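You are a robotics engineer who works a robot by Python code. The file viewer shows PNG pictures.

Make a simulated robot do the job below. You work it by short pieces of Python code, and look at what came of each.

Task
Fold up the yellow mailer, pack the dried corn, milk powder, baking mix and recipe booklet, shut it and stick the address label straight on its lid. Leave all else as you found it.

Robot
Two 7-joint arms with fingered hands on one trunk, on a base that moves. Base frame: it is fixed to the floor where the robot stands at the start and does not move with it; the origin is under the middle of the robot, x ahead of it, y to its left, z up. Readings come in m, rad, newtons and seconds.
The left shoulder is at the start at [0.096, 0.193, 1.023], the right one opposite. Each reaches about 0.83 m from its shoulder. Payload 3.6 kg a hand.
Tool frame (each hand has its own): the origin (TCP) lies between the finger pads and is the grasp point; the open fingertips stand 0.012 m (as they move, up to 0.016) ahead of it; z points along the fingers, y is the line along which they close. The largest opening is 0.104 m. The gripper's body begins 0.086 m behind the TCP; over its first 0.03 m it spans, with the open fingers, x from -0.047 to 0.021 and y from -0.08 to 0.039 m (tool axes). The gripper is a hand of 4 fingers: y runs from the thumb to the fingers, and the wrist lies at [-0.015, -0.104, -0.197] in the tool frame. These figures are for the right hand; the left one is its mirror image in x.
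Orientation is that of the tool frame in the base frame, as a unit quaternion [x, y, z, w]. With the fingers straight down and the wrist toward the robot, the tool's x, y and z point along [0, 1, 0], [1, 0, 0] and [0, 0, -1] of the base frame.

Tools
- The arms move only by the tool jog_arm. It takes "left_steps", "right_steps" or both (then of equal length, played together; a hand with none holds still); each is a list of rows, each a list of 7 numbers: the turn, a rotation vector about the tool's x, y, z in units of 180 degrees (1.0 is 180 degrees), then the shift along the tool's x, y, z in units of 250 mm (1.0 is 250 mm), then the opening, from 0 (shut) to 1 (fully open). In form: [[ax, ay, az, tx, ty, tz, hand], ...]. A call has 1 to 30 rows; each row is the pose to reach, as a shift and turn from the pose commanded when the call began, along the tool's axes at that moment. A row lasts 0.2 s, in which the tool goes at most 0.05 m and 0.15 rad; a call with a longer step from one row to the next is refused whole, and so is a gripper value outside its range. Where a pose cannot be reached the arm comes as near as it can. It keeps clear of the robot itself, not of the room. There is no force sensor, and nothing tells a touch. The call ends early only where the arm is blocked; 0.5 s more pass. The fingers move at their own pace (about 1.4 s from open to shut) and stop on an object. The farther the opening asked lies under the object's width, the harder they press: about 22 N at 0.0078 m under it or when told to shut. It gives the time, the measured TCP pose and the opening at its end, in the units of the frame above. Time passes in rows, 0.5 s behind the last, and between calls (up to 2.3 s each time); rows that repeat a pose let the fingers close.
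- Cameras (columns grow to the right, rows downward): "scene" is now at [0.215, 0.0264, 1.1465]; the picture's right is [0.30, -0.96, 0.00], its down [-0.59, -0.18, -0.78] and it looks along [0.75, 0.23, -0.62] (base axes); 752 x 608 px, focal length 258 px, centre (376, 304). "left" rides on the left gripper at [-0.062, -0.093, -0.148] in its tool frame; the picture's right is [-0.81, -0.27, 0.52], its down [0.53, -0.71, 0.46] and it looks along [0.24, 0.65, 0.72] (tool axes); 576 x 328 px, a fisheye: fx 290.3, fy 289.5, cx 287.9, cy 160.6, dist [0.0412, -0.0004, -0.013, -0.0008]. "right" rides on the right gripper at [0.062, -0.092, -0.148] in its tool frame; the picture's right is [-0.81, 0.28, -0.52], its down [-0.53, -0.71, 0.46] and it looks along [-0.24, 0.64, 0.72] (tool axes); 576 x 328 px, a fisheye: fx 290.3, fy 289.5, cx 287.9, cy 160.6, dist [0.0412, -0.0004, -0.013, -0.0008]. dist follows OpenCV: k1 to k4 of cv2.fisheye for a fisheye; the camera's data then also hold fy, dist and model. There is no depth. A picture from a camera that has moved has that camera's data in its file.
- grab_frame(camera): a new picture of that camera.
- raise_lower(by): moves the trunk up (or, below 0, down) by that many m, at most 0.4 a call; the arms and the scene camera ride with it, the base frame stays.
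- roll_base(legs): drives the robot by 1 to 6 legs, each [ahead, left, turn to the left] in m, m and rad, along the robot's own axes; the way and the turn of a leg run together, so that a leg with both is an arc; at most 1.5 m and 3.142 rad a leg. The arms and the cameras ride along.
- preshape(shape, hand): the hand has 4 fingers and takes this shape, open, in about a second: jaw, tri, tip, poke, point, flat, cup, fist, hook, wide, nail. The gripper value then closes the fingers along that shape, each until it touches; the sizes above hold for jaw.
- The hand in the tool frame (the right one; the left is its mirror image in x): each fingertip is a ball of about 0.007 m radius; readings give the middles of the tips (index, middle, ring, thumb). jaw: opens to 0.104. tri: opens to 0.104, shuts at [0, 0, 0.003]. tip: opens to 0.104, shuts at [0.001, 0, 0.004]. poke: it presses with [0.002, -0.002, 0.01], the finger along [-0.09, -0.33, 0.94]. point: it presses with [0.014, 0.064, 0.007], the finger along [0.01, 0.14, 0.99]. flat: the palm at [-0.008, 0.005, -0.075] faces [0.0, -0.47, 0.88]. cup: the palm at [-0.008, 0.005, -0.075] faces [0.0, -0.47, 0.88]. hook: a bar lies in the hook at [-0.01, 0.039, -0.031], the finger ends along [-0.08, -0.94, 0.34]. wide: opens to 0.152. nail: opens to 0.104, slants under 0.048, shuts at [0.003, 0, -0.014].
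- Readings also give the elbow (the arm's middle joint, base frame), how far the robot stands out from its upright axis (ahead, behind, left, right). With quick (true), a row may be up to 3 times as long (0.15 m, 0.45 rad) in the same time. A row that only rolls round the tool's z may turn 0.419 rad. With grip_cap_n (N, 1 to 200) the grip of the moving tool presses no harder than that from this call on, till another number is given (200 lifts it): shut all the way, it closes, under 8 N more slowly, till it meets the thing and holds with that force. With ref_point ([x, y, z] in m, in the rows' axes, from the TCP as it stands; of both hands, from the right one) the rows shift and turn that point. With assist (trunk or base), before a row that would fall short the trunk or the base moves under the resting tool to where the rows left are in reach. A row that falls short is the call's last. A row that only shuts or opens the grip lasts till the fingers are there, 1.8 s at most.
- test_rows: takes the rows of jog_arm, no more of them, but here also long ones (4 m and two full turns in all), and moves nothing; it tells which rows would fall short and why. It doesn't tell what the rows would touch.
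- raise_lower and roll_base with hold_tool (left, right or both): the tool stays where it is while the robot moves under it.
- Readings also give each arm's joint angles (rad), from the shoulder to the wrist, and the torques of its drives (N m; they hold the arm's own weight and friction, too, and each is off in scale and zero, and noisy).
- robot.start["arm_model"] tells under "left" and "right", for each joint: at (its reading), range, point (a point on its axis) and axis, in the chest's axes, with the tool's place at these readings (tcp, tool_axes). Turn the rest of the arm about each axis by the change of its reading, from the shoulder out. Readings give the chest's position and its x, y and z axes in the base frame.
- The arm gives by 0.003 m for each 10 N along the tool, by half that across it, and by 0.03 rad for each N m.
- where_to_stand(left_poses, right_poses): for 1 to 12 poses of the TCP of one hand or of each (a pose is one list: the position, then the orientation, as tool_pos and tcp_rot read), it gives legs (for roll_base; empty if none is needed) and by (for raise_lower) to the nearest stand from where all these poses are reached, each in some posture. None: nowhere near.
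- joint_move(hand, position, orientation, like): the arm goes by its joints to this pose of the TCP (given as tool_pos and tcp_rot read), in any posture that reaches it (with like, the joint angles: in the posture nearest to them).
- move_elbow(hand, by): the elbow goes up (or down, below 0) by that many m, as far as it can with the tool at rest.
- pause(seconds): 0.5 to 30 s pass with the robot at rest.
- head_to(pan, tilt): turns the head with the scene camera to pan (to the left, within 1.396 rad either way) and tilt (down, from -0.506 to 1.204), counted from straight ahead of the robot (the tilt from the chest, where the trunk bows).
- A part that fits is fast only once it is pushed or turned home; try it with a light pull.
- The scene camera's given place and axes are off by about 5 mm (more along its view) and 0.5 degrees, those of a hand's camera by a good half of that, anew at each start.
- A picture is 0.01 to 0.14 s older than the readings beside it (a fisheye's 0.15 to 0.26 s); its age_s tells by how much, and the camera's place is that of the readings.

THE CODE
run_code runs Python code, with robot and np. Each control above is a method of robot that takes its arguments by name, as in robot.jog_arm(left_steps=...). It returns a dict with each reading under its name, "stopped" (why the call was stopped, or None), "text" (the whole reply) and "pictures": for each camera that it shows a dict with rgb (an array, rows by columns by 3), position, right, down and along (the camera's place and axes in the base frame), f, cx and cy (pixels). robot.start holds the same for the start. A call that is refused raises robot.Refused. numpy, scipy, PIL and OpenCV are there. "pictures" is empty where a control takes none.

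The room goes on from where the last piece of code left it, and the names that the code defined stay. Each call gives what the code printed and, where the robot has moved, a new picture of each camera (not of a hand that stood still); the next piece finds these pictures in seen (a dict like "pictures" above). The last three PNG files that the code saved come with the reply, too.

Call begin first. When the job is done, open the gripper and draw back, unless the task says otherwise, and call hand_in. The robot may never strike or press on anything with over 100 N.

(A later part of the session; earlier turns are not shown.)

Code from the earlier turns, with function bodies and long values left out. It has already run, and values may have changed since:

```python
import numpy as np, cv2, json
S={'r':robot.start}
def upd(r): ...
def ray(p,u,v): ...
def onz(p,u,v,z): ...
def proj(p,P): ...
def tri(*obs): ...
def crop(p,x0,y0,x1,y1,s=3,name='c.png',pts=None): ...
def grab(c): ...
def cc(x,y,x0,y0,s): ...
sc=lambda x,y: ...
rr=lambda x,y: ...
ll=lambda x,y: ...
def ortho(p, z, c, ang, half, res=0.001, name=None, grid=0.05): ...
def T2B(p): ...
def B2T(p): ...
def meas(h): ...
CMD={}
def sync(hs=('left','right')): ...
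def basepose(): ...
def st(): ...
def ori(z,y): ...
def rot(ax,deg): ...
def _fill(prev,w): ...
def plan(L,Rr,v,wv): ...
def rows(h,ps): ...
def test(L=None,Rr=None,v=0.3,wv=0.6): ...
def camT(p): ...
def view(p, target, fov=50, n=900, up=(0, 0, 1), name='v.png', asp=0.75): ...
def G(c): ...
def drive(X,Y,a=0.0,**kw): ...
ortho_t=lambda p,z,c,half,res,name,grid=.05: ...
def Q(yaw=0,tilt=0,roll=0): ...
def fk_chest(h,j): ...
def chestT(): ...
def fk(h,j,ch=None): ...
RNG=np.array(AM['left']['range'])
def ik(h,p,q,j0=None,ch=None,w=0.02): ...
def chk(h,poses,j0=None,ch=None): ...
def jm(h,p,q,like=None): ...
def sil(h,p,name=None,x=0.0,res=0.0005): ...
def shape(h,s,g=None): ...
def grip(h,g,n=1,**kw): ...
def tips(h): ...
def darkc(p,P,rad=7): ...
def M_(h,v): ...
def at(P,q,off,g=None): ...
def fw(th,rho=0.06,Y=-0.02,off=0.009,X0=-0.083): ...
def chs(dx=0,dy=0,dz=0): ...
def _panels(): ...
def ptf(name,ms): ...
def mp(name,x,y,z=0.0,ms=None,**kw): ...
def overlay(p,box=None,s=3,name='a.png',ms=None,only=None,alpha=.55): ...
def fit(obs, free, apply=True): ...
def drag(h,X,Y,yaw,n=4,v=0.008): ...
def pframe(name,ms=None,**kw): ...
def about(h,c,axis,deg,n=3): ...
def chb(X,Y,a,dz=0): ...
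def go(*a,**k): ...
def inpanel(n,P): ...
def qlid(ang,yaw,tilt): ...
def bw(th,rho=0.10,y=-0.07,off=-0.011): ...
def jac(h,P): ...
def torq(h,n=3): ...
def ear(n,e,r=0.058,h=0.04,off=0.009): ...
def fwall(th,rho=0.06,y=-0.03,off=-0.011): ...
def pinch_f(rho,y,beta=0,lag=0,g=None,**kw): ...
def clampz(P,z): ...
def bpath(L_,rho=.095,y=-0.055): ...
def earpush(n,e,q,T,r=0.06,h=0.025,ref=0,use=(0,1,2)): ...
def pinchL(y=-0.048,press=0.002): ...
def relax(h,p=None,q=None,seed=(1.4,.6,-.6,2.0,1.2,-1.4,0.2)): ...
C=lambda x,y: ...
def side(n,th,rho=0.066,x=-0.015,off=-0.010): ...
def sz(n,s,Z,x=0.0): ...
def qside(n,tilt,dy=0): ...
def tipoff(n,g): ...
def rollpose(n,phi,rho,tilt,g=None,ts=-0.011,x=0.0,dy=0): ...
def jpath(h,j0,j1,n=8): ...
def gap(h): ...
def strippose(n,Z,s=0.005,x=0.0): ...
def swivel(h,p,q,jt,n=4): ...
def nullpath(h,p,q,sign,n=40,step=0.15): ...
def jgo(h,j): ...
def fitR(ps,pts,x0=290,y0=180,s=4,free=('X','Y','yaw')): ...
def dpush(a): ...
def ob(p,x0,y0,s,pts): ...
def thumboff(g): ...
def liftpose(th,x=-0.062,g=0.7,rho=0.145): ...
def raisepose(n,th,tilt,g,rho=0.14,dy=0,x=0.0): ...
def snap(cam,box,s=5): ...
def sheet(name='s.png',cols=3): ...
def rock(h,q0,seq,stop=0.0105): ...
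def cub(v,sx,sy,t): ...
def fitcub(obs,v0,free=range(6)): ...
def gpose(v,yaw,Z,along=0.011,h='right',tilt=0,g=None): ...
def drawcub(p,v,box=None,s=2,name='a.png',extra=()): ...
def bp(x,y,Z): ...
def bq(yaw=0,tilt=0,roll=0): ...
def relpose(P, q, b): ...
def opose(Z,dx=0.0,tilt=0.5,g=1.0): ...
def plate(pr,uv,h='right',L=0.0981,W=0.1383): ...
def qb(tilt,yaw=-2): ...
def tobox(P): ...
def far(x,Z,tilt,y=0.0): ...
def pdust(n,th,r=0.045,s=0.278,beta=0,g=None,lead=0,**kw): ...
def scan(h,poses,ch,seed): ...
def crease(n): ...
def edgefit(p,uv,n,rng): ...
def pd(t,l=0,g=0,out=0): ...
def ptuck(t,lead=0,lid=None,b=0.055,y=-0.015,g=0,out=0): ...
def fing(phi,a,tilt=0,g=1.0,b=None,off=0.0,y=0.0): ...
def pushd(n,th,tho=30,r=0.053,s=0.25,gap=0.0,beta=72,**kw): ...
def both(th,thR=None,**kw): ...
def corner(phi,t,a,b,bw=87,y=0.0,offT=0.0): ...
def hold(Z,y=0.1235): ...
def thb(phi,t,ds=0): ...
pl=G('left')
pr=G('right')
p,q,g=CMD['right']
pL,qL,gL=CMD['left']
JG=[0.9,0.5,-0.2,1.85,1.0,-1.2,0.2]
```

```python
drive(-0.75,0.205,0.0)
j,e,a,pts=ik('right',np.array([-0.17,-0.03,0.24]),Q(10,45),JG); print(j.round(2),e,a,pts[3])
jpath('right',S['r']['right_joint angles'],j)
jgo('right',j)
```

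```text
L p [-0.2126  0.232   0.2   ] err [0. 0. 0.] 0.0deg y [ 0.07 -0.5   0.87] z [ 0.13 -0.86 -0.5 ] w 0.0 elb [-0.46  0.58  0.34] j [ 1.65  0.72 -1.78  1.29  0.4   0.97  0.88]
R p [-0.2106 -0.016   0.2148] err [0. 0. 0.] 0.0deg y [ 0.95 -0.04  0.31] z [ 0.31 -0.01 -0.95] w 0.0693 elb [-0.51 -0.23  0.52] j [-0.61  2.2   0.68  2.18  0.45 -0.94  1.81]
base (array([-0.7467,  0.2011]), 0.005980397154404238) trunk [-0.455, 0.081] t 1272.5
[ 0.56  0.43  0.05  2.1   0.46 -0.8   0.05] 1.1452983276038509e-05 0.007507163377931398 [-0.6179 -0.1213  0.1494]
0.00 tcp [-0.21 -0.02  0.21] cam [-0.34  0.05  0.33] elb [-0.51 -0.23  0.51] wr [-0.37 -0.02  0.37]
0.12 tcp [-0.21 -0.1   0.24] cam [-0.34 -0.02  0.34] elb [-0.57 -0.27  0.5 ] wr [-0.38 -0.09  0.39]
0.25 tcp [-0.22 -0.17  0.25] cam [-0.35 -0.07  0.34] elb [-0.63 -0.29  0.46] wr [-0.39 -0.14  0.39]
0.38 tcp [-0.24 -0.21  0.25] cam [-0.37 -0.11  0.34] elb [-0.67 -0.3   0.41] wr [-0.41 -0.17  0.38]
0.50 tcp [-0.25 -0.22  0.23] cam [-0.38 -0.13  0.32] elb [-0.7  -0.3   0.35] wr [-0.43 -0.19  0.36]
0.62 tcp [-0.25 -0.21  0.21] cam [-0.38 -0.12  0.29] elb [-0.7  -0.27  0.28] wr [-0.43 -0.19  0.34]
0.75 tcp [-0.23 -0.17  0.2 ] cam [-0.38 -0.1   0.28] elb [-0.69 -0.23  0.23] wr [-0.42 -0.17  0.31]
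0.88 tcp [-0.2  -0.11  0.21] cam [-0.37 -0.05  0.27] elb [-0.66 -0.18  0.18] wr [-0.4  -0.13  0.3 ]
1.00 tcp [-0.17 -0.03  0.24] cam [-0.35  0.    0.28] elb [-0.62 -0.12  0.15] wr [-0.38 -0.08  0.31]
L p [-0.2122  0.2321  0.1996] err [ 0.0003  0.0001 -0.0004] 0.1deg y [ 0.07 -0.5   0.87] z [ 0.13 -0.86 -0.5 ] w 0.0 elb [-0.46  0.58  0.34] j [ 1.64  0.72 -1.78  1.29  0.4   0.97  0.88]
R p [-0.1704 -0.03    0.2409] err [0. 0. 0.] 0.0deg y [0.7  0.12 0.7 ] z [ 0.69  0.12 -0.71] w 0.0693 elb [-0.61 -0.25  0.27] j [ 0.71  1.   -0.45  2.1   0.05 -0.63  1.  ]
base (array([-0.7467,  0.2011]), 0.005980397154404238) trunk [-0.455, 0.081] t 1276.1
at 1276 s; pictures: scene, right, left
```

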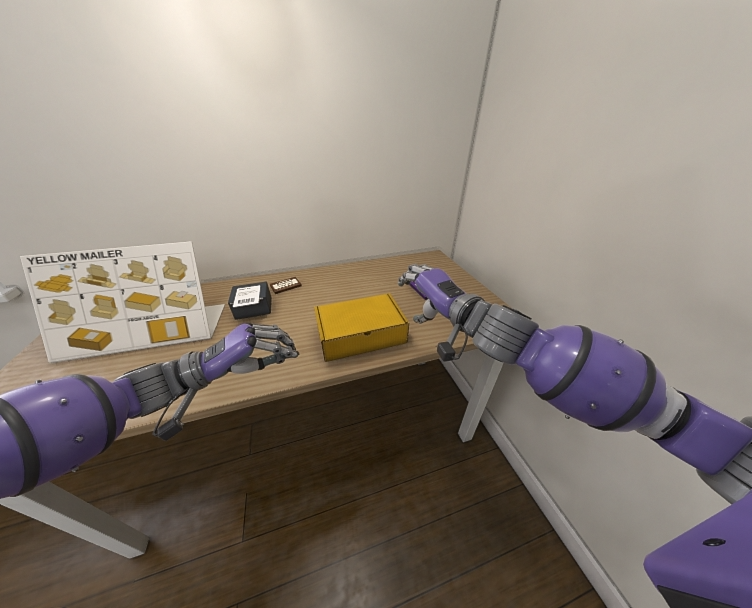

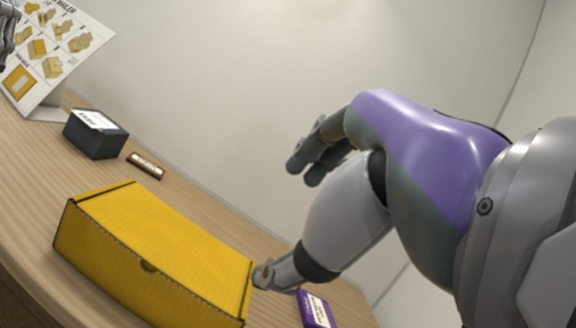

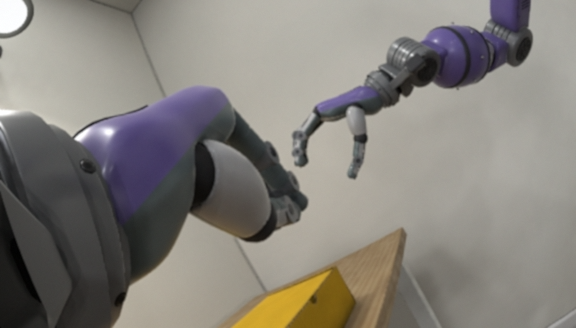

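```python
print({k:v for k,v in S['r'].items() if k not in('pictures','text')})
for bx,by in [(-0.52,0.17),(-0.58,0.17),(-0.55,0.1)]:
    ch=chb(bx,by,0)
    print('base',bx,by)
    chk('left',[(np.array([0.1,0.377,0.15]),Q(0,68)),(np.array([0.197,0.377,0.076]),Q(0,68)),(np.array([0.15,0.377,0.15]),Q(0,68))],JG,ch)
for bx,by in [(-0.7,0.0),(-0.7,-0.08),(-0.65,0.05)]:
    ch=chb(bx,by,0)
    print('base',bx,by)
    chk('left',[(np.array([-0.035,0.024,0.11]),Q(0,70))],JG,ch)
    chk('right',[(np.array([0.06,0.024,0.095]),Q(70,25))],JG,ch)
```

```text
{'stopped': None, 'clock': 1276.1, 'left_tool_pos': [0.3943, 0.0278, 1.0006], 'left_tcp_rot': [0.783, 0.371, 0.216, 0.45], 'left_width': 0.0, 'left_shape': 'jaw', 'left_fingertips': [[-0.006, 0.005, 0.004], [0.0103, 0.0014, 0.0039], [0.0272, 0.0031, 0.0004], [0.0015, -0.0002, 0.0003]], 'left_joint angles': [1.642, 0.723, -1.778, 1.288, 0.4, 0.974, 0.883], 'left_joint torques': [16.41, 0.35, 6.58, 0.03, 0.77, 0.64, -0.01], 'left_elbow': [-0.0185, 0.1192, 1.1367], 'right_tool_pos': [0.6019, -0.1376, 1.0419], 'right_tcp_rot': [0.299, 0.875, 0.36, 0.123], 'right_width': 0.0693, 'right_shape': 'jaw', 'right_fingertips': [[0.0058, 0.0419, 0.0039], [-0.0103, 0.0411, 0.0045], [-0.0276, 0.042, -0.0001], [0.0, -0.042, 0.0028]], 'right_joint angles': [0.709, 1.002, -0.454, 2.103, 0.047, -0.628, 0.998], 'right_joint torques': [8.19, 8.79, 5.97, 1.33, -0.62, 0.71, 0.05], 'right_elbow': [0.4238, -0.5954, 1.0663], 'trunk travel left (down, up)': [-0.455, 0.081], 'robot x, y, heading': [0.0205, -0.3555, 0.746], 'stands out': [0.622, 0.26, 0.448, 0.527], 'chest position': [0.0458, -0.3313, 1.2334], 'chest axes': [[0.681, 0.6239, -0.3833], [-0.6755, 0.7373, 0.0], [0.2826, 0.2589, 0.9236]], 'head pan, tilt': [-0.3, 0.621]}
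base -0.52 0.17
l [0.1   0.377 0.15 ] e 0.0000 0.0 j [ 0.48  0.13 -0.04  1.62  0.49  0.14 -0.36] marg 0.53 elb [-0.41  0.4   0.12] wr [-0.12  0.39  0.13]
l [0.197 0.377 0.076] e 0.0001 0.0 j [ 0.9   0.15 -0.25  0.78  0.39  0.58 -0.12] marg 0.55 elb [-0.29  0.4   0.17] wr [-0.03  0.39  0.05]
l [0.15  0.377 0.15 ] e 0.0000 0.0 j [ 0.64  0.13 -0.06  1.41  0.36  0.18 -0.23] marg 0.53 elb [-0.36  0.4   0.13] wr [-0.07  0.39  0.13]
base -0.58 0.17
l [0.1   0.377 0.15 ] e 0.0000 0.0 j [ 0.68  0.15 -0.1   1.37  0.52  0.21 -0.35] marg 0.56 elb [-0.41  0.41  0.14] wr [-0.12  0.39  0.13]
l [0.197 0.377 0.076] e 0.0141 2.9 j [ 1.25  0.08 -0.31  0.2   0.32  0.74  0.01] marg 0.16 elb [-0.27  0.38  0.24] wr [-0.04  0.39  0.07]
l [0.15  0.377 0.15 ] e 0.0000 0.0 j [ 0.86  0.13 -0.11  1.09  0.31  0.29 -0.15] marg 0.53 elb [-0.36  0.4   0.16] wr [-0.07  0.39  0.13]
base -0.55 0.1
l [0.1   0.377 0.15 ] e 0.0000 0.0 j [ 0.58  0.34 -0.09  1.45  0.57  0.22 -0.22] marg 0.75 elb [-0.41  0.4   0.14] wr [-0.12  0.39  0.13]
l [0.197 0.377 0.076] e 0.0031 0.7 j [ 1.2   0.2  -0.38  0.21  0.31  0.82  0.16] marg 0.18 elb [-0.25  0.34  0.23] wr [-0.03  0.39  0.06]
l [0.15  0.377 0.15 ] e 0.0000 0.0 j [ 0.77  0.3  -0.11  1.21  0.31  0.27  0.01] marg 0.70 elb [-0.36  0.38  0.16] wr [-0.07  0.39  0.13]
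base -0.7 0.0
l [-0.035  0.024  0.11 ] e 0.0000 0.0 j [ 0.71 -0.2  -0.22  1.09  0.48  0.51 -0.62] marg 0.20 elb [-0.53  0.12  0.14] wr [-0.26  0.04  0.08]
r [0.06  0.024 0.095] e 0.0478 11.9 j [ 1.56 -0.09 -0.11  0.2   1.2  -0.87 -1.58] marg 0.16 elb [-0.35 -0.16  0.33] wr [-0.08 -0.14  0.24]
base -0.7 -0.08
l [-0.035  0.024  0.11 ] e 0.0000 0.0 j [ 0.66 -0.04 -0.19  1.22  0.49  0.43 -0.49] marg 0.36 elb [-0.54  0.09  0.13] wr [-0.26  0.04  0.08]
r [0.06  0.024 0.095] e 0.0574 12.9 j [ 1.55 -0.21 -0.14  0.2   1.17 -0.74 -1.52] marg 0.16 elb [-0.36 -0.21  0.33] wr [-0.09 -0.14  0.24]
base -0.65 0.05
l [-0.035  0.024  0.11 ] e 0.0000 0.0 j [ 0.56 -0.31 -0.25  1.22  0.43  0.53 -0.72] marg 0.09 elb [-0.52  0.14  0.14] wr [-0.26  0.04  0.08]
r [0.06  0.024 0.095] e 0.0191 5.4 j [ 1.55  0.   -0.09  0.2   1.21 -1.06 -1.61] marg 0.16 elb [-0.3  -0.14  0.33] wr [-0.02 -0.14  0.24]
at 1276 s; pictures: none, as the robot has not moved
```

```python
j,e,a,pts=ik('left',np.array([-0.2,0.44,0.22]),Q(0,60),JG); print(j.round(2),e,a,pts[3])
jpath('left',S['r']['left_joint angles'],j)
jgo('left',j)
grip('left',0.5)
drive(-0.52,0.17,0.0)
```

```text
[ 0.32  0.1   0.15  2.14  0.34 -0.39 -0.19] 1.7904654038119246e-05 0.011494119562811565 [-0.6874  0.4293  0.1133]
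0.00 tcp [-0.21  0.23  0.2 ] cam [-0.3   0.4   0.19] elb [-0.46  0.58  0.34] wr [-0.23  0.46  0.21]
0.12 tcp [-0.22  0.16  0.22] cam [-0.31  0.32  0.19] elb [-0.46  0.56  0.3 ] wr [-0.25  0.38  0.2 ]
0.25 tcp [-0.22  0.12  0.25] cam [-0.33  0.26  0.2 ] elb [-0.47  0.54  0.26] wr [-0.27  0.33  0.21]
0.38 tcp [-0.21  0.11  0.29] cam [-0.34  0.23  0.22] elb [-0.49  0.52  0.22] wr [-0.29  0.31  0.22]
0.50 tcp [-0.2   0.13  0.32] cam [-0.34  0.22  0.24] elb [-0.51  0.5   0.19] wr [-0.31  0.3   0.24]
0.62 tcp [-0.18  0.17  0.33] cam [-0.34  0.23  0.26] elb [-0.55  0.48  0.16] wr [-0.32  0.32  0.25]
0.75 tcp [-0.16  0.25  0.32] cam [-0.34  0.27  0.26] elb [-0.59  0.46  0.14] wr [-0.35  0.36  0.25]
0.88 tcp [-0.17  0.34  0.28] cam [-0.35  0.32  0.24] elb [-0.64  0.45  0.12] wr [-0.38  0.4   0.24]
1.00 tcp [-0.2   0.44  0.22] cam [-0.37  0.38  0.21] elb [-0.69  0.43  0.11] wr [-0.42  0.46  0.23]
L p [-0.2003  0.4397  0.2203] err [0. 0. 0.] 0.0deg y [0.5  0.   0.86] z [ 0.86 -0.   -0.5 ] w 0.0 elb [-0.59  0.67  0.31] j [ 1.03  1.16 -1.22  2.14  2.27  1.04 -1.21]
R p [-0.1706 -0.0298  0.2406] err [-0.0002  0.0003 -0.0003] 0.0deg y [0.7  0.12 0.7 ] z [ 0.69  0.12 -0.71] w 0.0693 elb [-0.61 -0.25  0.27] j [ 0.71  1.   -0.45  2.1   0.05 -0.63  1.  ]
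base (array([-0.7467,  0.2011]), 0.005980397154404238) trunk [-0.455, 0.081] t 1278.9
L p [0.0247 0.4085 0.2206] err [0. 0. 0.] 0.0deg y [0.5  0.   0.86] z [ 0.86 -0.   -0.5 ] w 0.0513 elb [-0.37  0.64  0.31] j [ 1.03  1.16 -1.22  2.14  2.27  1.04 -1.21]
R p [ 0.0563 -0.0613  0.2406] err [0. 0. 0.] 0.0deg y [0.7  0.13 0.71] z [ 0.7   0.12 -0.71] w 0.0693 elb [-0.38 -0.28  0.26] j [ 0.7   1.   -0.45  2.1   0.04 -0.62  1.  ]
base (array([-0.5211,  0.1674]), 0.003980397154404236) trunk [-0.456, 0.081] t 1282.4
at 1282 s; pictures: scene, right, left
```

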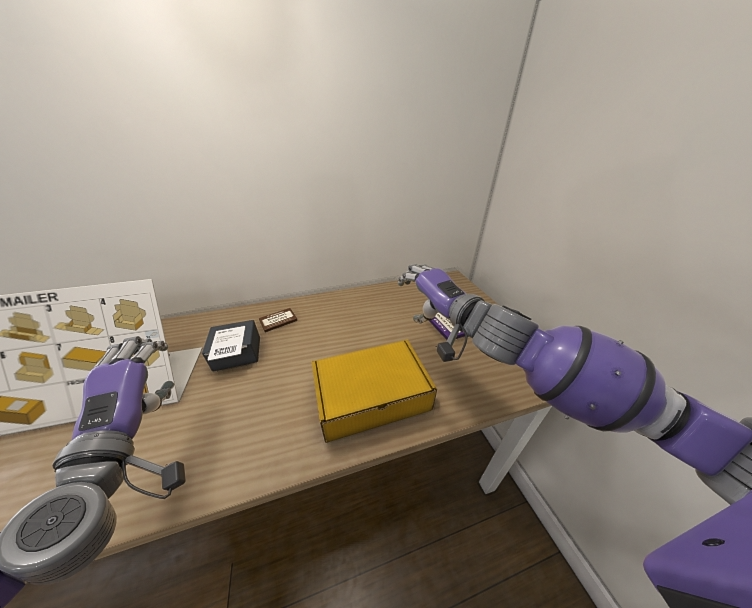

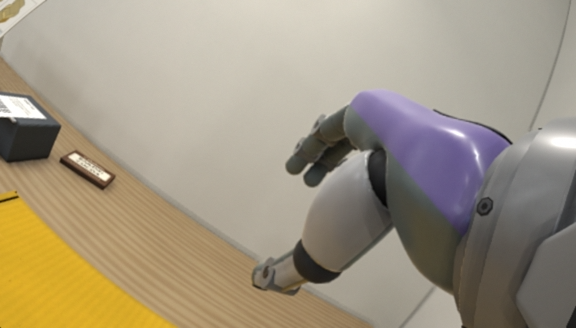

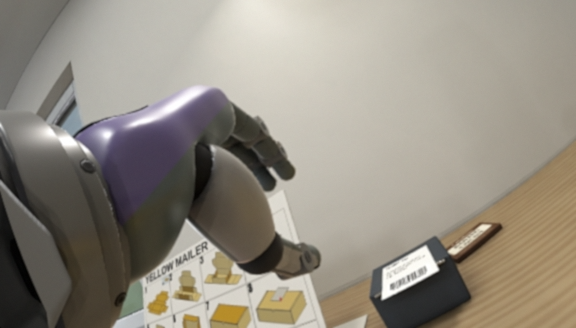

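```python
def campose(h,C,q):
    off=np.array([-0.062 if h=='left' else 0.062,-0.0925,-0.148])
    return np.array(C,float)-q.apply(off)
q=Q(15,25); P=campose('left',(-0.09,0.56,0.19),q); print(P)
test(L=[((0.0,0.5,0.2),Q(10,40),0.1),(P,q,0.1)])
chk('left',[((0.0,0.5,0.2),Q(10,40)),(P,q)])
```

```text
[0.0353 0.6578 0.095 ]
every row is in reach
left fingertips at the last pose, as now bent (base frame): [[0.313, 0.533, 0.906], [0.299, 0.542, 0.906], [0.283, 0.55, 0.91], [0.275, 0.485, 0.878]]
l [0.  0.5 0.2] e 0.0000 0.0 j [ 1.12  1.4  -1.19  2.22  2.84  0.98 -1.38] marg 0.02 elb [-0.41  0.67  0.37] wr [-0.21  0.48  0.28]
l [0.035 0.658 0.095] e 0.0002 0.1 j [ 2.09  1.28 -2.41  1.58  2.85  0.49 -0.93] marg 0.01 elb [-0.36  0.66  0.42] wr [-0.14  0.63  0.23]
at 1282 s; pictures: scene
```

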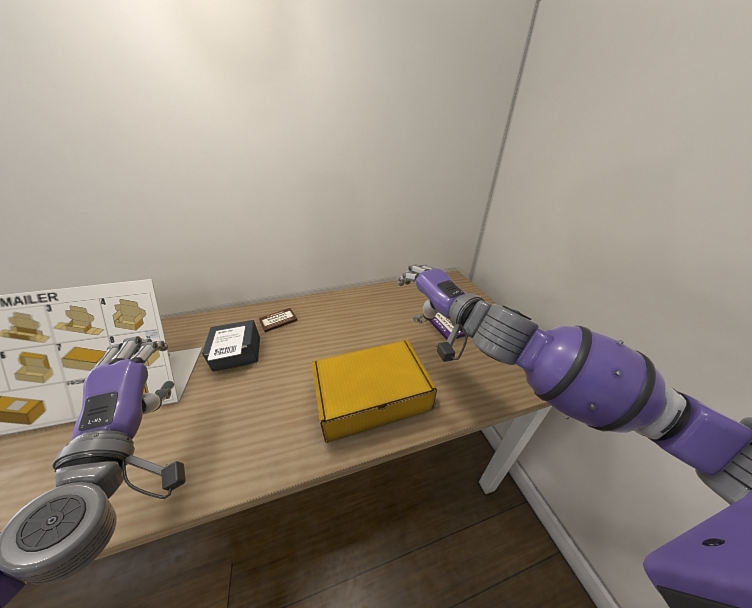

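```python
def fakecam(h,P,q):
    s=-1 if h=='left' else 1
    p=dict(seen_l if h=='left' else seen_r)
    p['position']=P+q.apply([s*0.062,-0.0925,-0.148])
    for k,v in (('right',[-0.81,s*0.275,-s*0.52]),('down',[-s*0.53,-0.71,0.46]),('along',[-s*0.24,0.645,0.72])):
        v=np.array(v); p[k]=q.apply(v/np.linalg.norm(v))
    return p
seen_l=G('left'); seen_r=G('right')
pts=np.array([[0.155,0.54,0.01],[0.16,0.68,0.01],[0.19,0.54,0.10],[0.195,0.68,0.10]])
for C,q in [((-0.08,0.62,0.12),Q(0,42)),((-0.08,0.6,0.12),Q(10,42)),((-0.08,0.58,0.13),Q(20,42))]:
    P=campose('left',C,q); print(P.round(3),proj(fakecam('left',P,q),pts).round(0).tolist())
    chk('left',[(P,q)])
```

```text
[0.088 0.682 0.072] [[475.0, 156.0], [341.0, 236.0], [413.0, 68.0], [290.0, 148.0]]
l [0.088 0.682 0.072] e 0.0001 0.1 j [ 1.38  1.11 -1.74  0.99  1.42  0.54  0.26] marg 0.83 elb [-0.34  0.63  0.33] wr [-0.12  0.7   0.15]
[0.074 0.69  0.072] [[500.0, 146.0], [362.0, 219.0], [440.0, 51.0], [315.0, 130.0]]
l [0.074 0.69  0.072] e 0.0001 0.0 j [ 1.09  1.17 -1.29  1.18  1.85  0.45 -0.32] marg 1.01 elb [-0.37  0.64  0.32] wr [-0.13  0.67  0.15]
[0.056 0.696 0.082] [[529.0, 148.0], [388.0, 210.0], [473.0, 46.0], [347.0, 121.0]]
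l [0.056 0.696 0.082] e 0.0000 0.0 j [ 0.99  1.22 -1.18  1.37  2.34  0.6  -0.79] marg 0.53 elb [-0.38  0.65  0.32] wr [-0.15  0.64  0.16]
at 1282 s; pictures: none, as the robot has not moved
```

```python
q=Q(10,42); P=campose('left',(-0.085,0.60,0.12),q)
go(L=[((0.0,0.5,0.18),Q(5,50),0.1),(P+[-0.03,0,0.02],q,0.1),(P,q,0.1)],v=0.03)
pc=G('left')
crop(pc,280,0,576,260,4,'a.png')
```

```text
L p [0.069  0.6897 0.0702] err [-0.0005 -0.0005 -0.0017] 0.6deg y [0.73 0.13 0.68] z [ 0.67  0.11 -0.74] w 0.0112 elb [-0.37  0.64  0.31] j [ 1.02  1.17 -1.2   1.2   1.83  0.45 -0.33]
R p [ 0.0569 -0.0613  0.2404] err [ 0.0006 -0.     -0.0002] 0.1deg y [0.7  0.12 0.71] z [ 0.7   0.12 -0.71] w 0.0693 elb [-0.38 -0.28  0.26] j [ 0.7   1.   -0.45  2.1   0.04 -0.62  1.  ]
base (array([-0.5209,  0.1673]), 0.003980397154404236) trunk [-0.456, 0.081] t 1285.6
at 1286 s; pictures: scene, left, a.png
```

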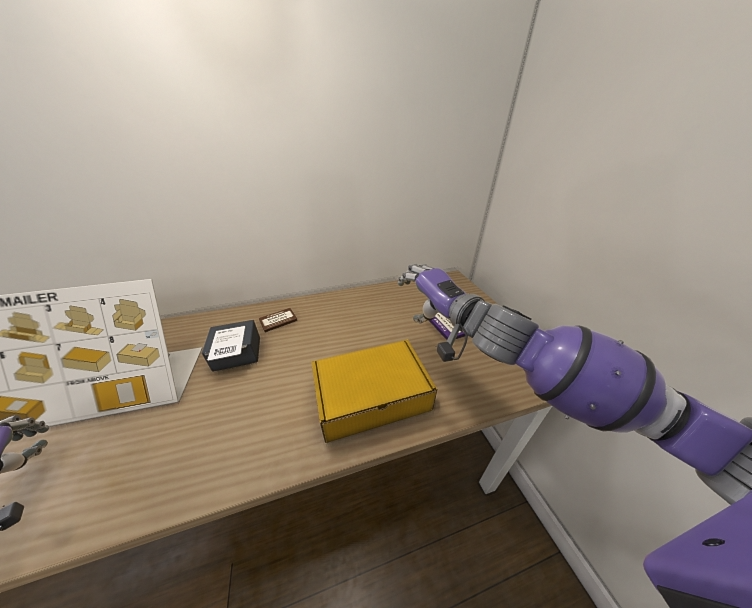

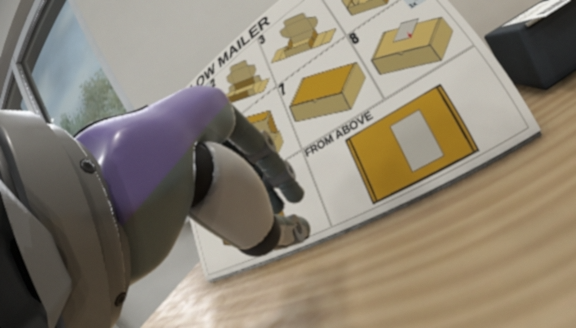

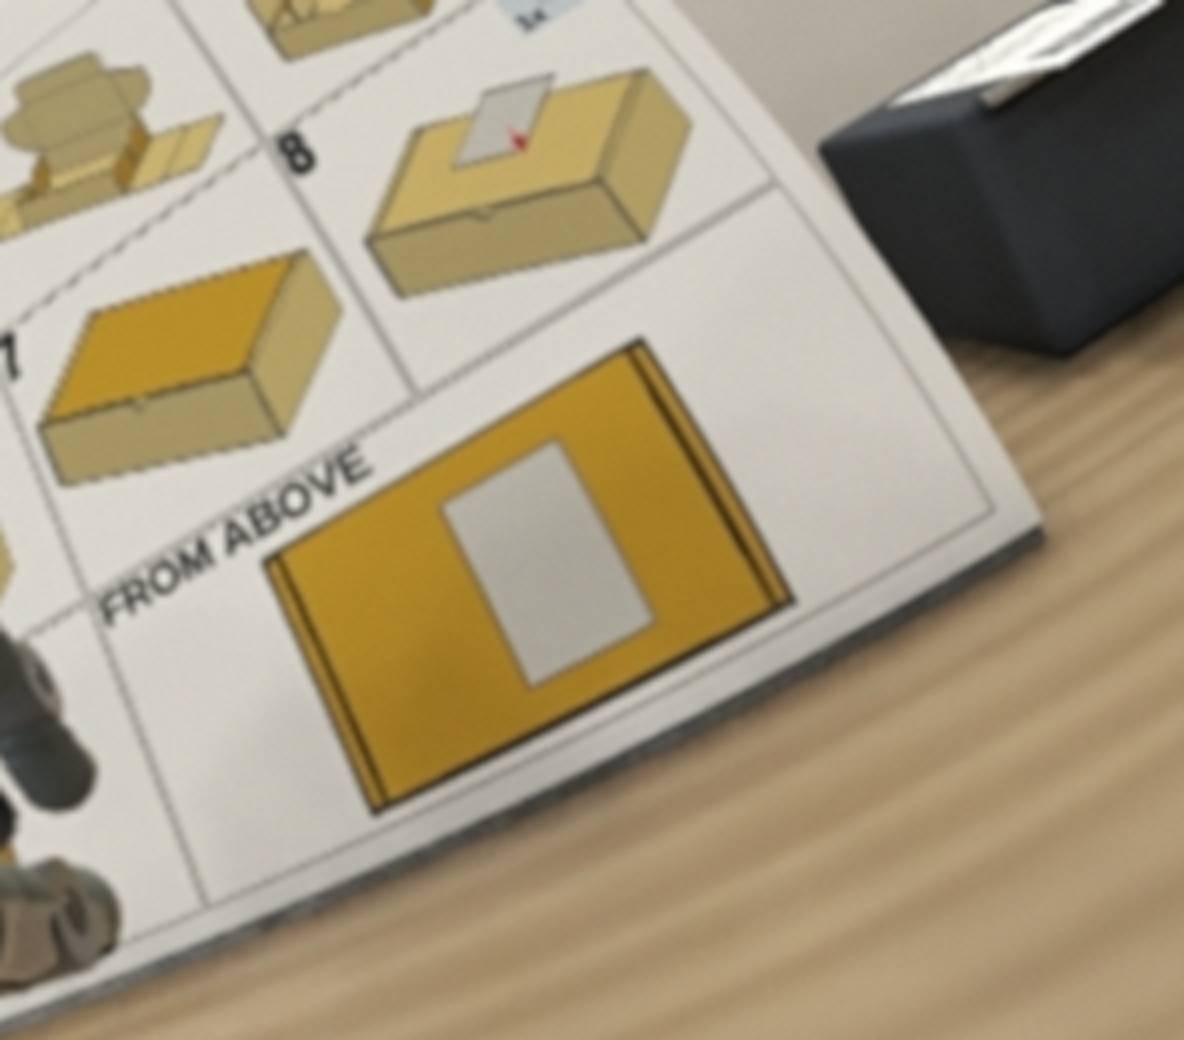

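```python
def nrm(p,u,v):
    o,d=ray(p,u,v); return np.array([d@p['right'],d@p['down']])/(d@p['along'])
bx=[(263,562),(641,338),(794,602),(373,816)]; lb=[(440,505),(558,438),(657,620),(530,690)]
N=lambda L:np.array([nrm(pc,*cc(u,v,280,0,4)) for u,v in L],np.float32)
dst=np.array([[0.085,0.129],[0.085,-0.129],[-0.085,-0.129],[-0.085,0.129]],np.float32)
H=cv2.getPerspectiveTransform(N(bx),dst)
L4=cv2.perspectiveTransform(N(lb)[None],H)[0]; print(L4.round(4),L4.mean(0))
crop(pc,380,0,470,80,10,'a.png')
```

```text
[[ 0.0597  0.0177]
 [ 0.0589 -0.0596]
 [-0.0585 -0.06  ]
 [-0.0601  0.0183]] [ 0.     -0.0209]
at 1286 s; pictures: a.png
```

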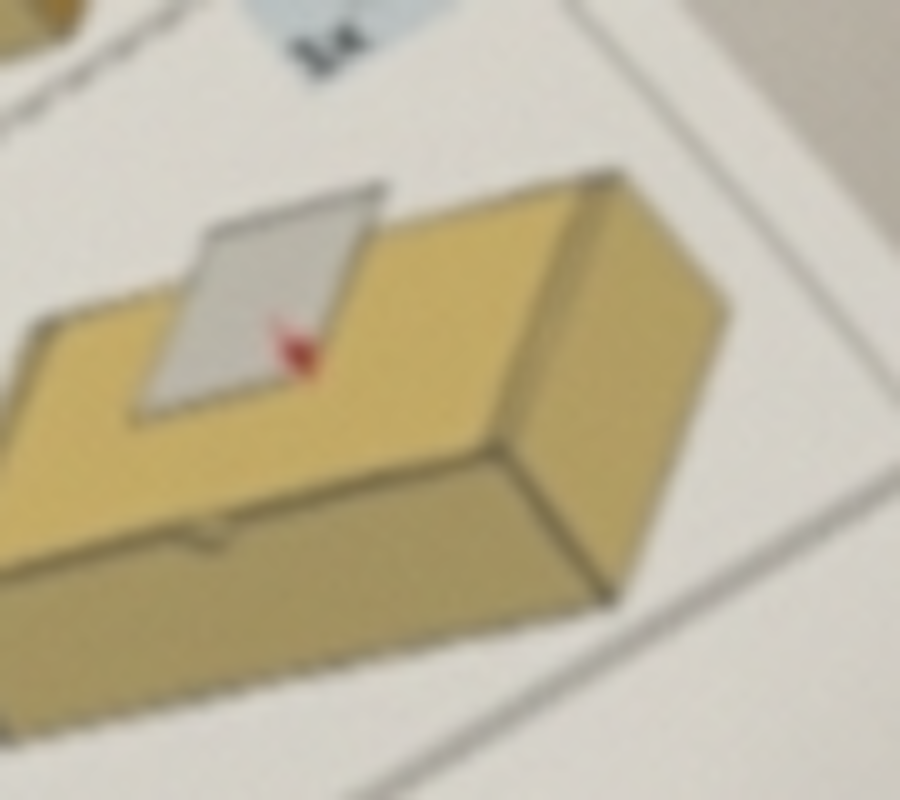

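```python
go(L=[((0.03,0.66,0.11),Q(10,42),0.1),((0.04,0.45,0.15),Q(0,42),0.3),((0.10,0.385,0.13),Q(0,40),0.3)],v=0.03)
p1=G('left')
crop(p1,250,100,500,328,4,'a.png')
```

```text
L p [0.101  0.3841 0.1278] err [ 0.001  -0.0009 -0.0022] 0.2deg y [0.77 0.   0.64] z [ 0.64  0.   -0.77] w 0.03 elb [-0.31  0.59  0.29] j [ 1.23  0.92 -1.3   1.79  2.75  0.84 -1.48]
R p [ 0.0569 -0.0613  0.2404] err [ 0.0006 -0.     -0.0002] 0.1deg y [0.7  0.12 0.71] z [ 0.7   0.12 -0.71] w 0.0693 elb [-0.38 -0.28  0.26] j [ 0.7   1.   -0.45  2.1   0.04 -0.62  1.  ]
base (array([-0.5209,  0.1673]), 0.003980397154404236) trunk [-0.456, 0.081] t 1289.0
at 1289 s; pictures: scene, left, a.png
```

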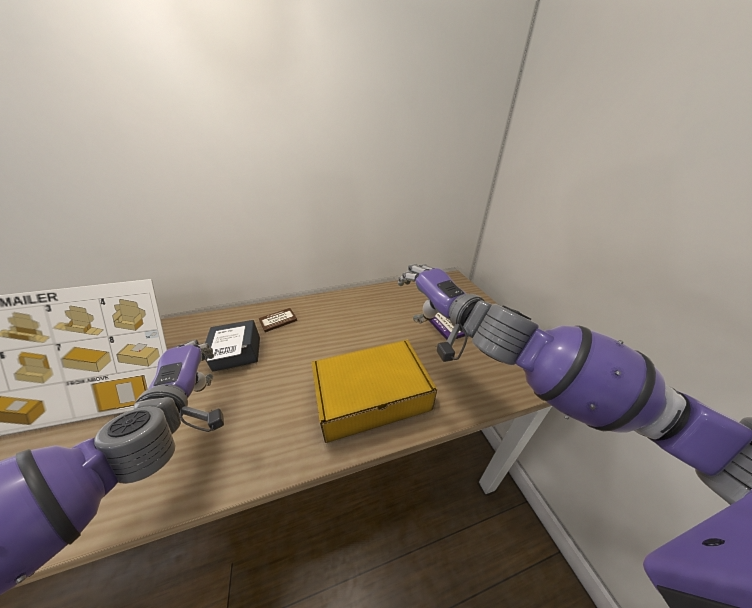

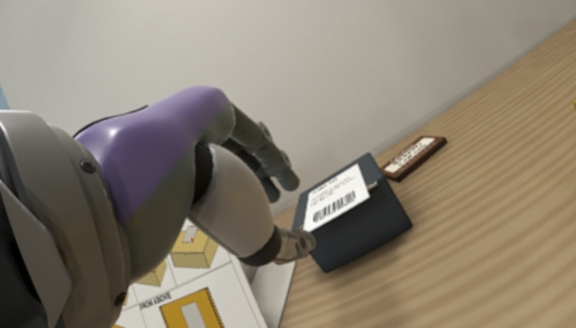

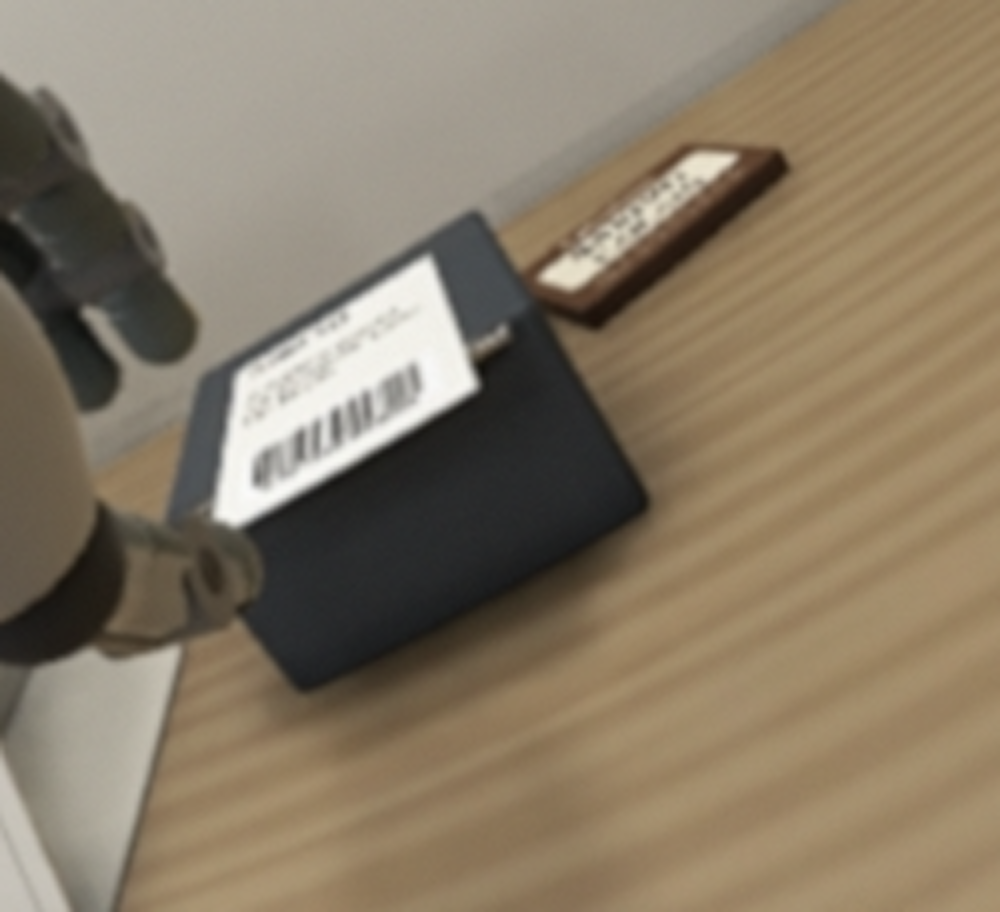

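```python
lab=np.array([[0.183,0.339,0.076],[0.183,0.415,0.076],[0.297,0.339,0.076],[0.297,0.415,0.076]])
for C,q in [((0.03,0.13,0.17),Q(55,35)),((0.05,0.12,0.17),Q(60,35)),((0.05,0.12,0.16),Q(55,40))]:
    P=campose('right',C,q); print(P.round(3),proj(fakecam('right',P,q),lab).round(0).tolist())
    chk('right',[(P,q)])
```

```text
[0.173 0.226 0.102] [[214.0, 155.0], [191.0, 118.0], [289.0, 180.0], [260.0, 146.0]]
r [0.173 0.226 0.102] e 0.0002 0.1 j [ 1.25 -0.08 -0.16  0.67  1.24 -0.82 -1.32] marg 0.32 elb [-0.21  0.01  0.24] wr [0.07 0.05 0.2 ]
[0.184 0.228 0.102] [[214.0, 156.0], [196.0, 120.0], [294.0, 186.0], [267.0, 152.0]]
r [0.184 0.228 0.102] e 0.0039 1.0 j [ 1.48 -0.14  0.22  0.22  1.1  -0.89 -1.67] marg 0.19 elb [-0.18  0.02  0.31] wr [0.09 0.05 0.21]
[0.196 0.22  0.106] [[185.0, 156.0], [165.0, 122.0], [266.0, 185.0], [237.0, 153.0]]
r [0.196 0.22  0.106] e 0.0024 0.6 j [ 1.45 -0.14  0.28  0.24  1.18 -0.85 -1.75] marg 0.21 elb [-0.18  0.01  0.3 ] wr [0.09 0.04 0.19]
at 1289 s; pictures: none, as the robot has not moved
```

```python
q=Q(55,35); P=campose('right',(0.02,0.125,0.175),q)
go(Rr=[((0.1,0.08,0.2),Q(35,40),0.2),(P,q,0.2)],v=0.03)
p2=G('right'); p1=G('left'); p3=G('scene')
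crop(p2,140,70,320,230,5,'a.png',pts=lab)
crop(p1,290,140,400,250,8,'b.png',pts=lab)
crop(p3,195,310,275,380,10,'c.png',pts=lab)
```

```text
L p [0.1008 0.384  0.1282] err [ 0.0008 -0.001  -0.0018] 0.0deg y [0.77 0.   0.64] z [ 0.64  0.   -0.77] w 0.03 elb [-0.31  0.59  0.29] j [ 1.23  0.92 -1.3   1.79  2.75  0.84 -1.48]
R p [0.1628 0.2191 0.1057] err [-0.0001 -0.0019 -0.0011] 0.3deg y [0.47 0.67 0.57] z [ 0.33  0.47 -0.82] w 0.02 elb [-0.16 -0.06  0.35] j [ 1.78  0.2  -2.15  0.79  0.81  0.44  0.91]
base (array([-0.5209,  0.1673]), 0.003980397154404236) trunk [-0.456, 0.081] t 1292.0
at 1292 s; pictures: scene, right, a.png, b.png, c.png
```

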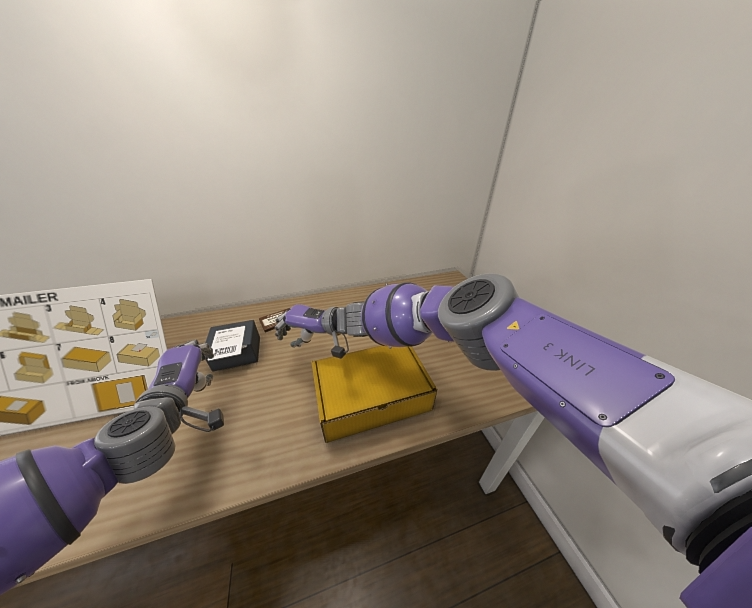

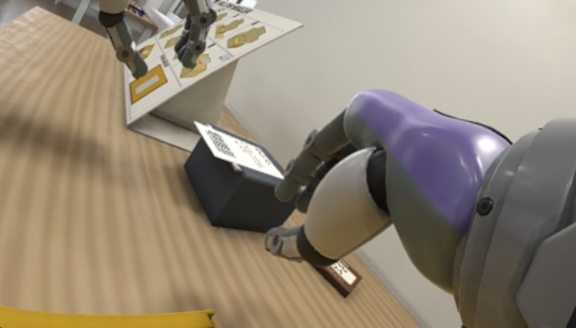

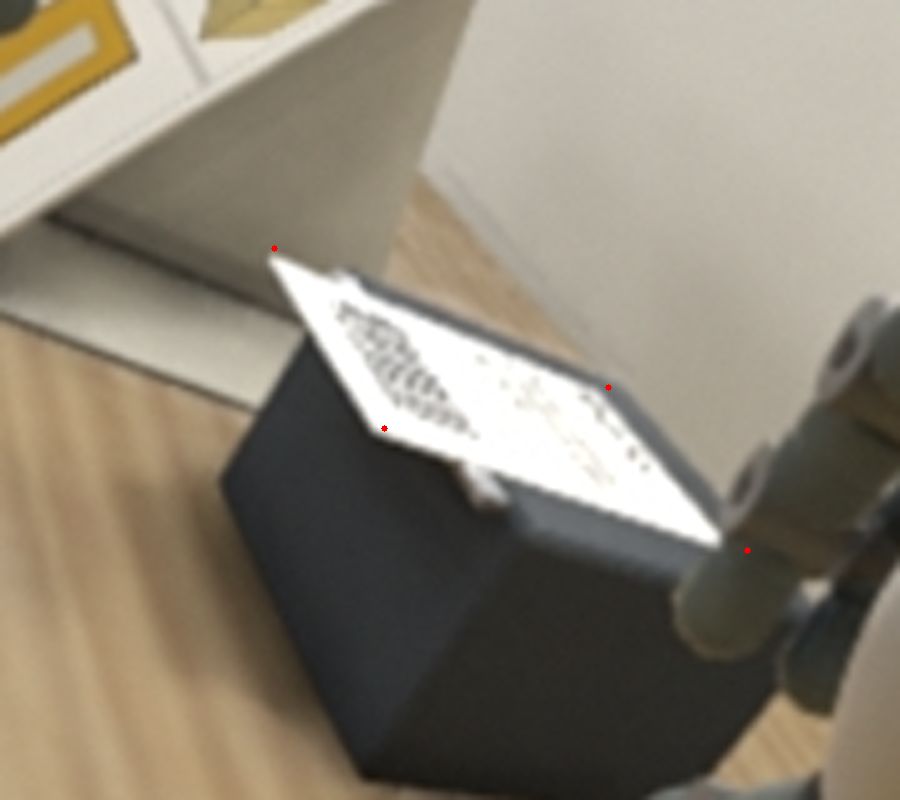

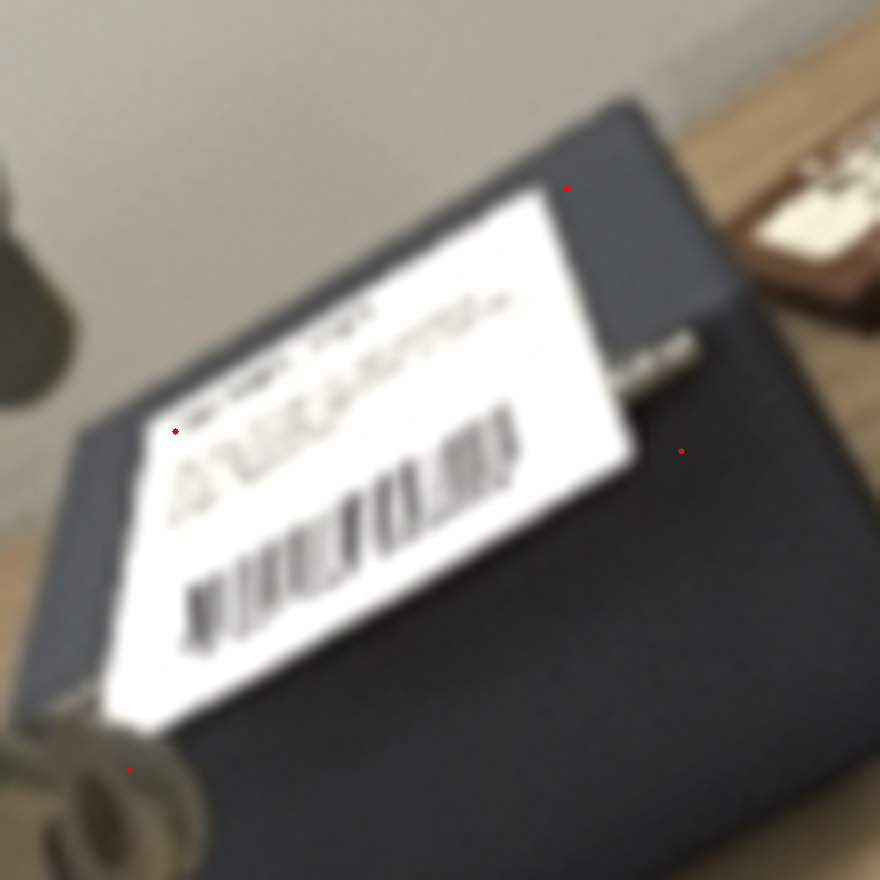

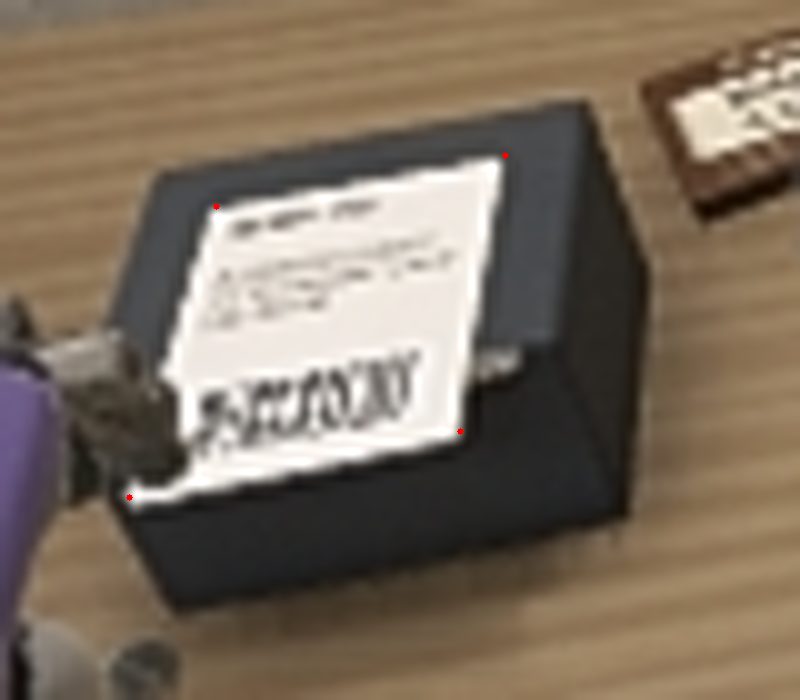

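```python
o2=lambda u,v:(p2,*cc(u,v,140,70,5)); o1=lambda u,v:(p1,*cc(u,v,290,140,8)); o3=lambda u,v:(p3,*cc(u,v,195,310,10))
for n,obs in dict(FR=[o2(376,434),o1(637,458),o3(461,438)],FR2=[o2(376,434),o1(637,458)],FL=[o2(268,254),o3(127,503)],BR=[o1(538,186),o3(504,156)],BL=[o1(148,421),o3(214,208),o2(600,388)],barR=[o2(490,505),o1(700,350),o3(520,365)],botR=[o2(362,778),o3(632,518)]).items():
    X,r=tri(*obs); print(n,X.round(4),r)
```

```text
FR [0.1841 0.3415 0.0745] [0.0013, 0.0037, 0.0025]
FR2 [0.1861 0.3436 0.0743] [0.0022, 0.0022]
FL [0.1832 0.4163 0.0738] [0.0001, 0.0001]
BR [0.2949 0.3406 0.0784] [0.0022, 0.0022]
BL [0.2958 0.4162 0.077 ] [0.0034, 0.0012, 0.0024]
barR [0.2097 0.33   0.0724] [0.001, 0.0029, 0.0021]
botR [0.2114 0.3169 0.0057] [0.0001, 0.0001]
at 1292 s; pictures: none, as the robot has not moved
```

```python
shape('left','tri')
print(S['r']['left_fingertips'])
for g in (0.3,0.15,0.05,0.0):
    w=grip('left',g,2,grip_cap_n=8); print(g,w,S['r']['left_fingertips'])
p1=G('left'); crop(p1,170,80,370,280,4,'a.png')
p2=G('right'); crop(p2,60,0,260,160,4,'b.png')
```

```text
[[-0.0081, 0.0576, 0.0028], [0.0095, 0.0579, 0.0047], [0.0256, -0.0069, -0.0523], [0.0003, -0.0592, 0.0024]]
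0.3 0.0321 [[-0.009, 0.0224, 0.004], [0.009, 0.0229, 0.0038], [0.0246, -0.0078, -0.0561], [-0.0001, -0.0245, 0.0027]]
0.15 0.0165 [[-0.0085, 0.014, 0.0047], [0.0091, 0.0148, 0.0038], [0.0242, -0.0059, -0.0549], [-0.0005, -0.0162, 0.0032]]
0.05 0.0051 [[-0.0088, 0.01, 0.0036], [0.0094, 0.009, 0.0052], [0.0242, -0.0059, -0.0549], [0.0005, -0.0106, 0.0035]]
0.0 0.0 [[-0.0086, 0.0013, 0.0043], [0.0085, 0.0031, 0.0026], [0.0247, -0.0067, -0.0593], [0.0006, -0.0033, 0.0021]]
at 1300 s; pictures: scene, left, a.png, b.png
```

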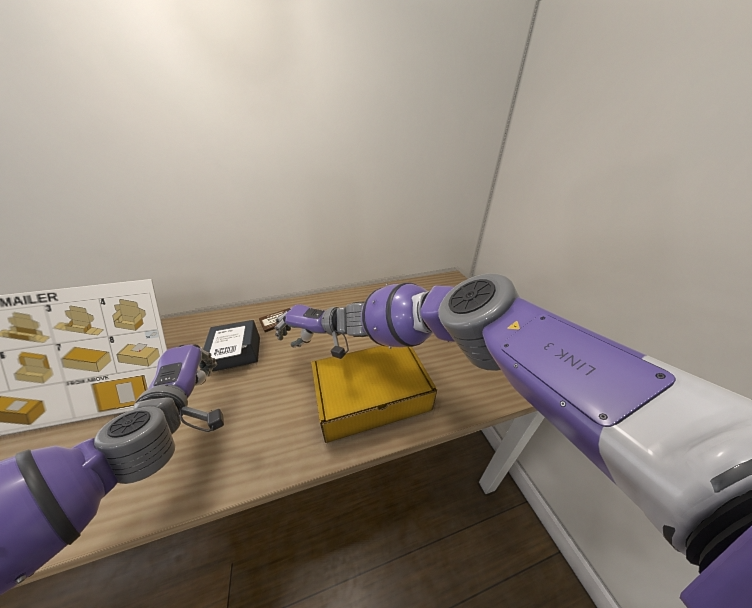

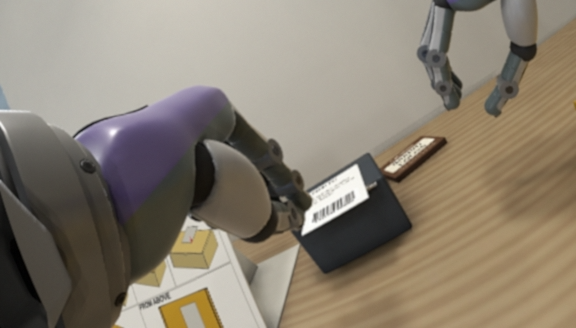

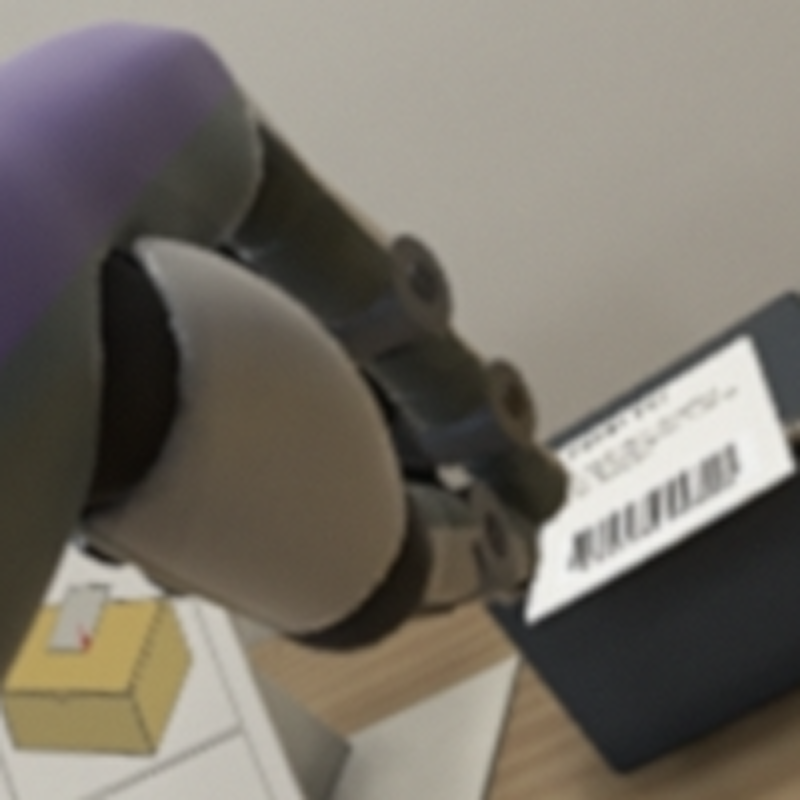

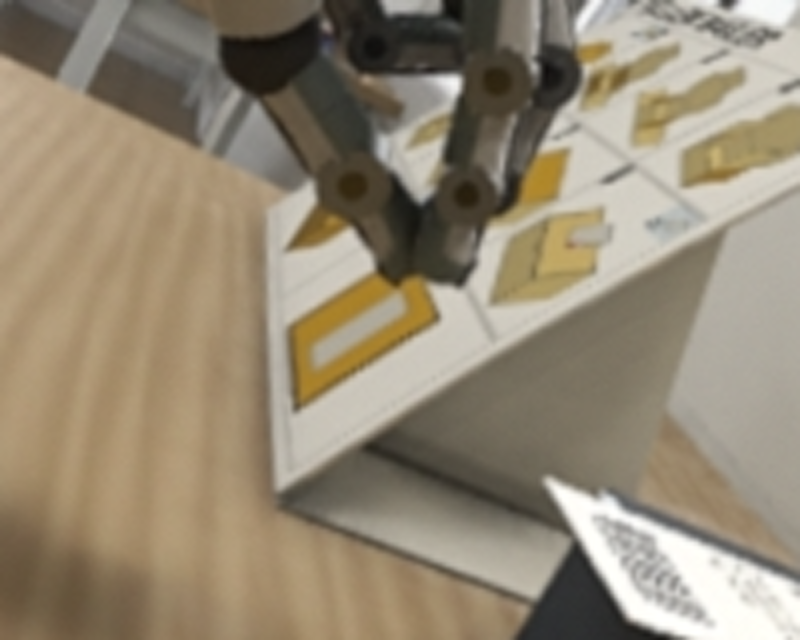

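```python
grip('left',0.25,2)
W=[((0.12,0.380,0.11),Q(0,52),0.25),((0.15,0.380,0.085),Q(0,62),0.25)]
chk('left',W+[((0.197,0.380,0.0762),Q(0,66))])
test(L=W+[((0.197,0.380,0.0762),Q(0,66),0.25)])
go(L=W,v=0.015,wv=0.08)
p2=G('right'); crop(p2,0,0,300,230,3,'b.png')
p3=G('scene'); crop(p3,60,300,300,520,4,'c.png')
```

```text
l [0.12 0.38 0.11] e 0.0000 0.0 j [ 1.13  0.81 -1.3   1.6   2.28  0.84 -1.14] marg 0.58 elb [-0.3   0.57  0.26] wr [-0.1   0.4   0.15]
l [0.15  0.38  0.085] e 0.0000 0.0 j [ 1.15  0.65 -1.38  1.25  1.91  0.92 -0.76] marg 0.95 elb [-0.28  0.53  0.23] wr [-0.07  0.4   0.09]
l [0.197 0.38  0.076] e 0.0000 0.0 j [ 1.23  0.45 -1.45  0.82  1.75  0.92 -0.47] marg 0.79 elb [-0.25  0.47  0.23] wr [-0.03  0.4   0.06]
every row is in reach
left fingertips at the last pose, as now bent (base frame): [[0.613, 0.415, 0.894], [0.601, 0.428, 0.894], [0.542, 0.397, 0.893], [0.594, 0.41, 0.857]]
L p [0.1519 0.3796 0.0848] err [ 0.0019 -0.0004 -0.0002] 0.3deg y [0.47 0.   0.88] z [ 0.88  0.   -0.47] w 0.0239 elb [-0.29  0.52  0.22] j [ 1.07  0.62 -1.24  1.23  1.83  0.85 -0.78]
R p [0.163  0.2187 0.1056] err [ 0.0001 -0.0024 -0.0012] 0.2deg y [0.47 0.67 0.57] z [ 0.33  0.47 -0.82] w 0.02 elb [-0.17 -0.06  0.35] j [ 1.78  0.2  -2.14  0.8   0.81  0.44  0.9 ]
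base (array([-0.5209,  0.1673]), 0.003980397154404236) trunk [-0.456, 0.081] t 1302.8
at 1303 s; pictures: scene, left, b.png, c.png
```

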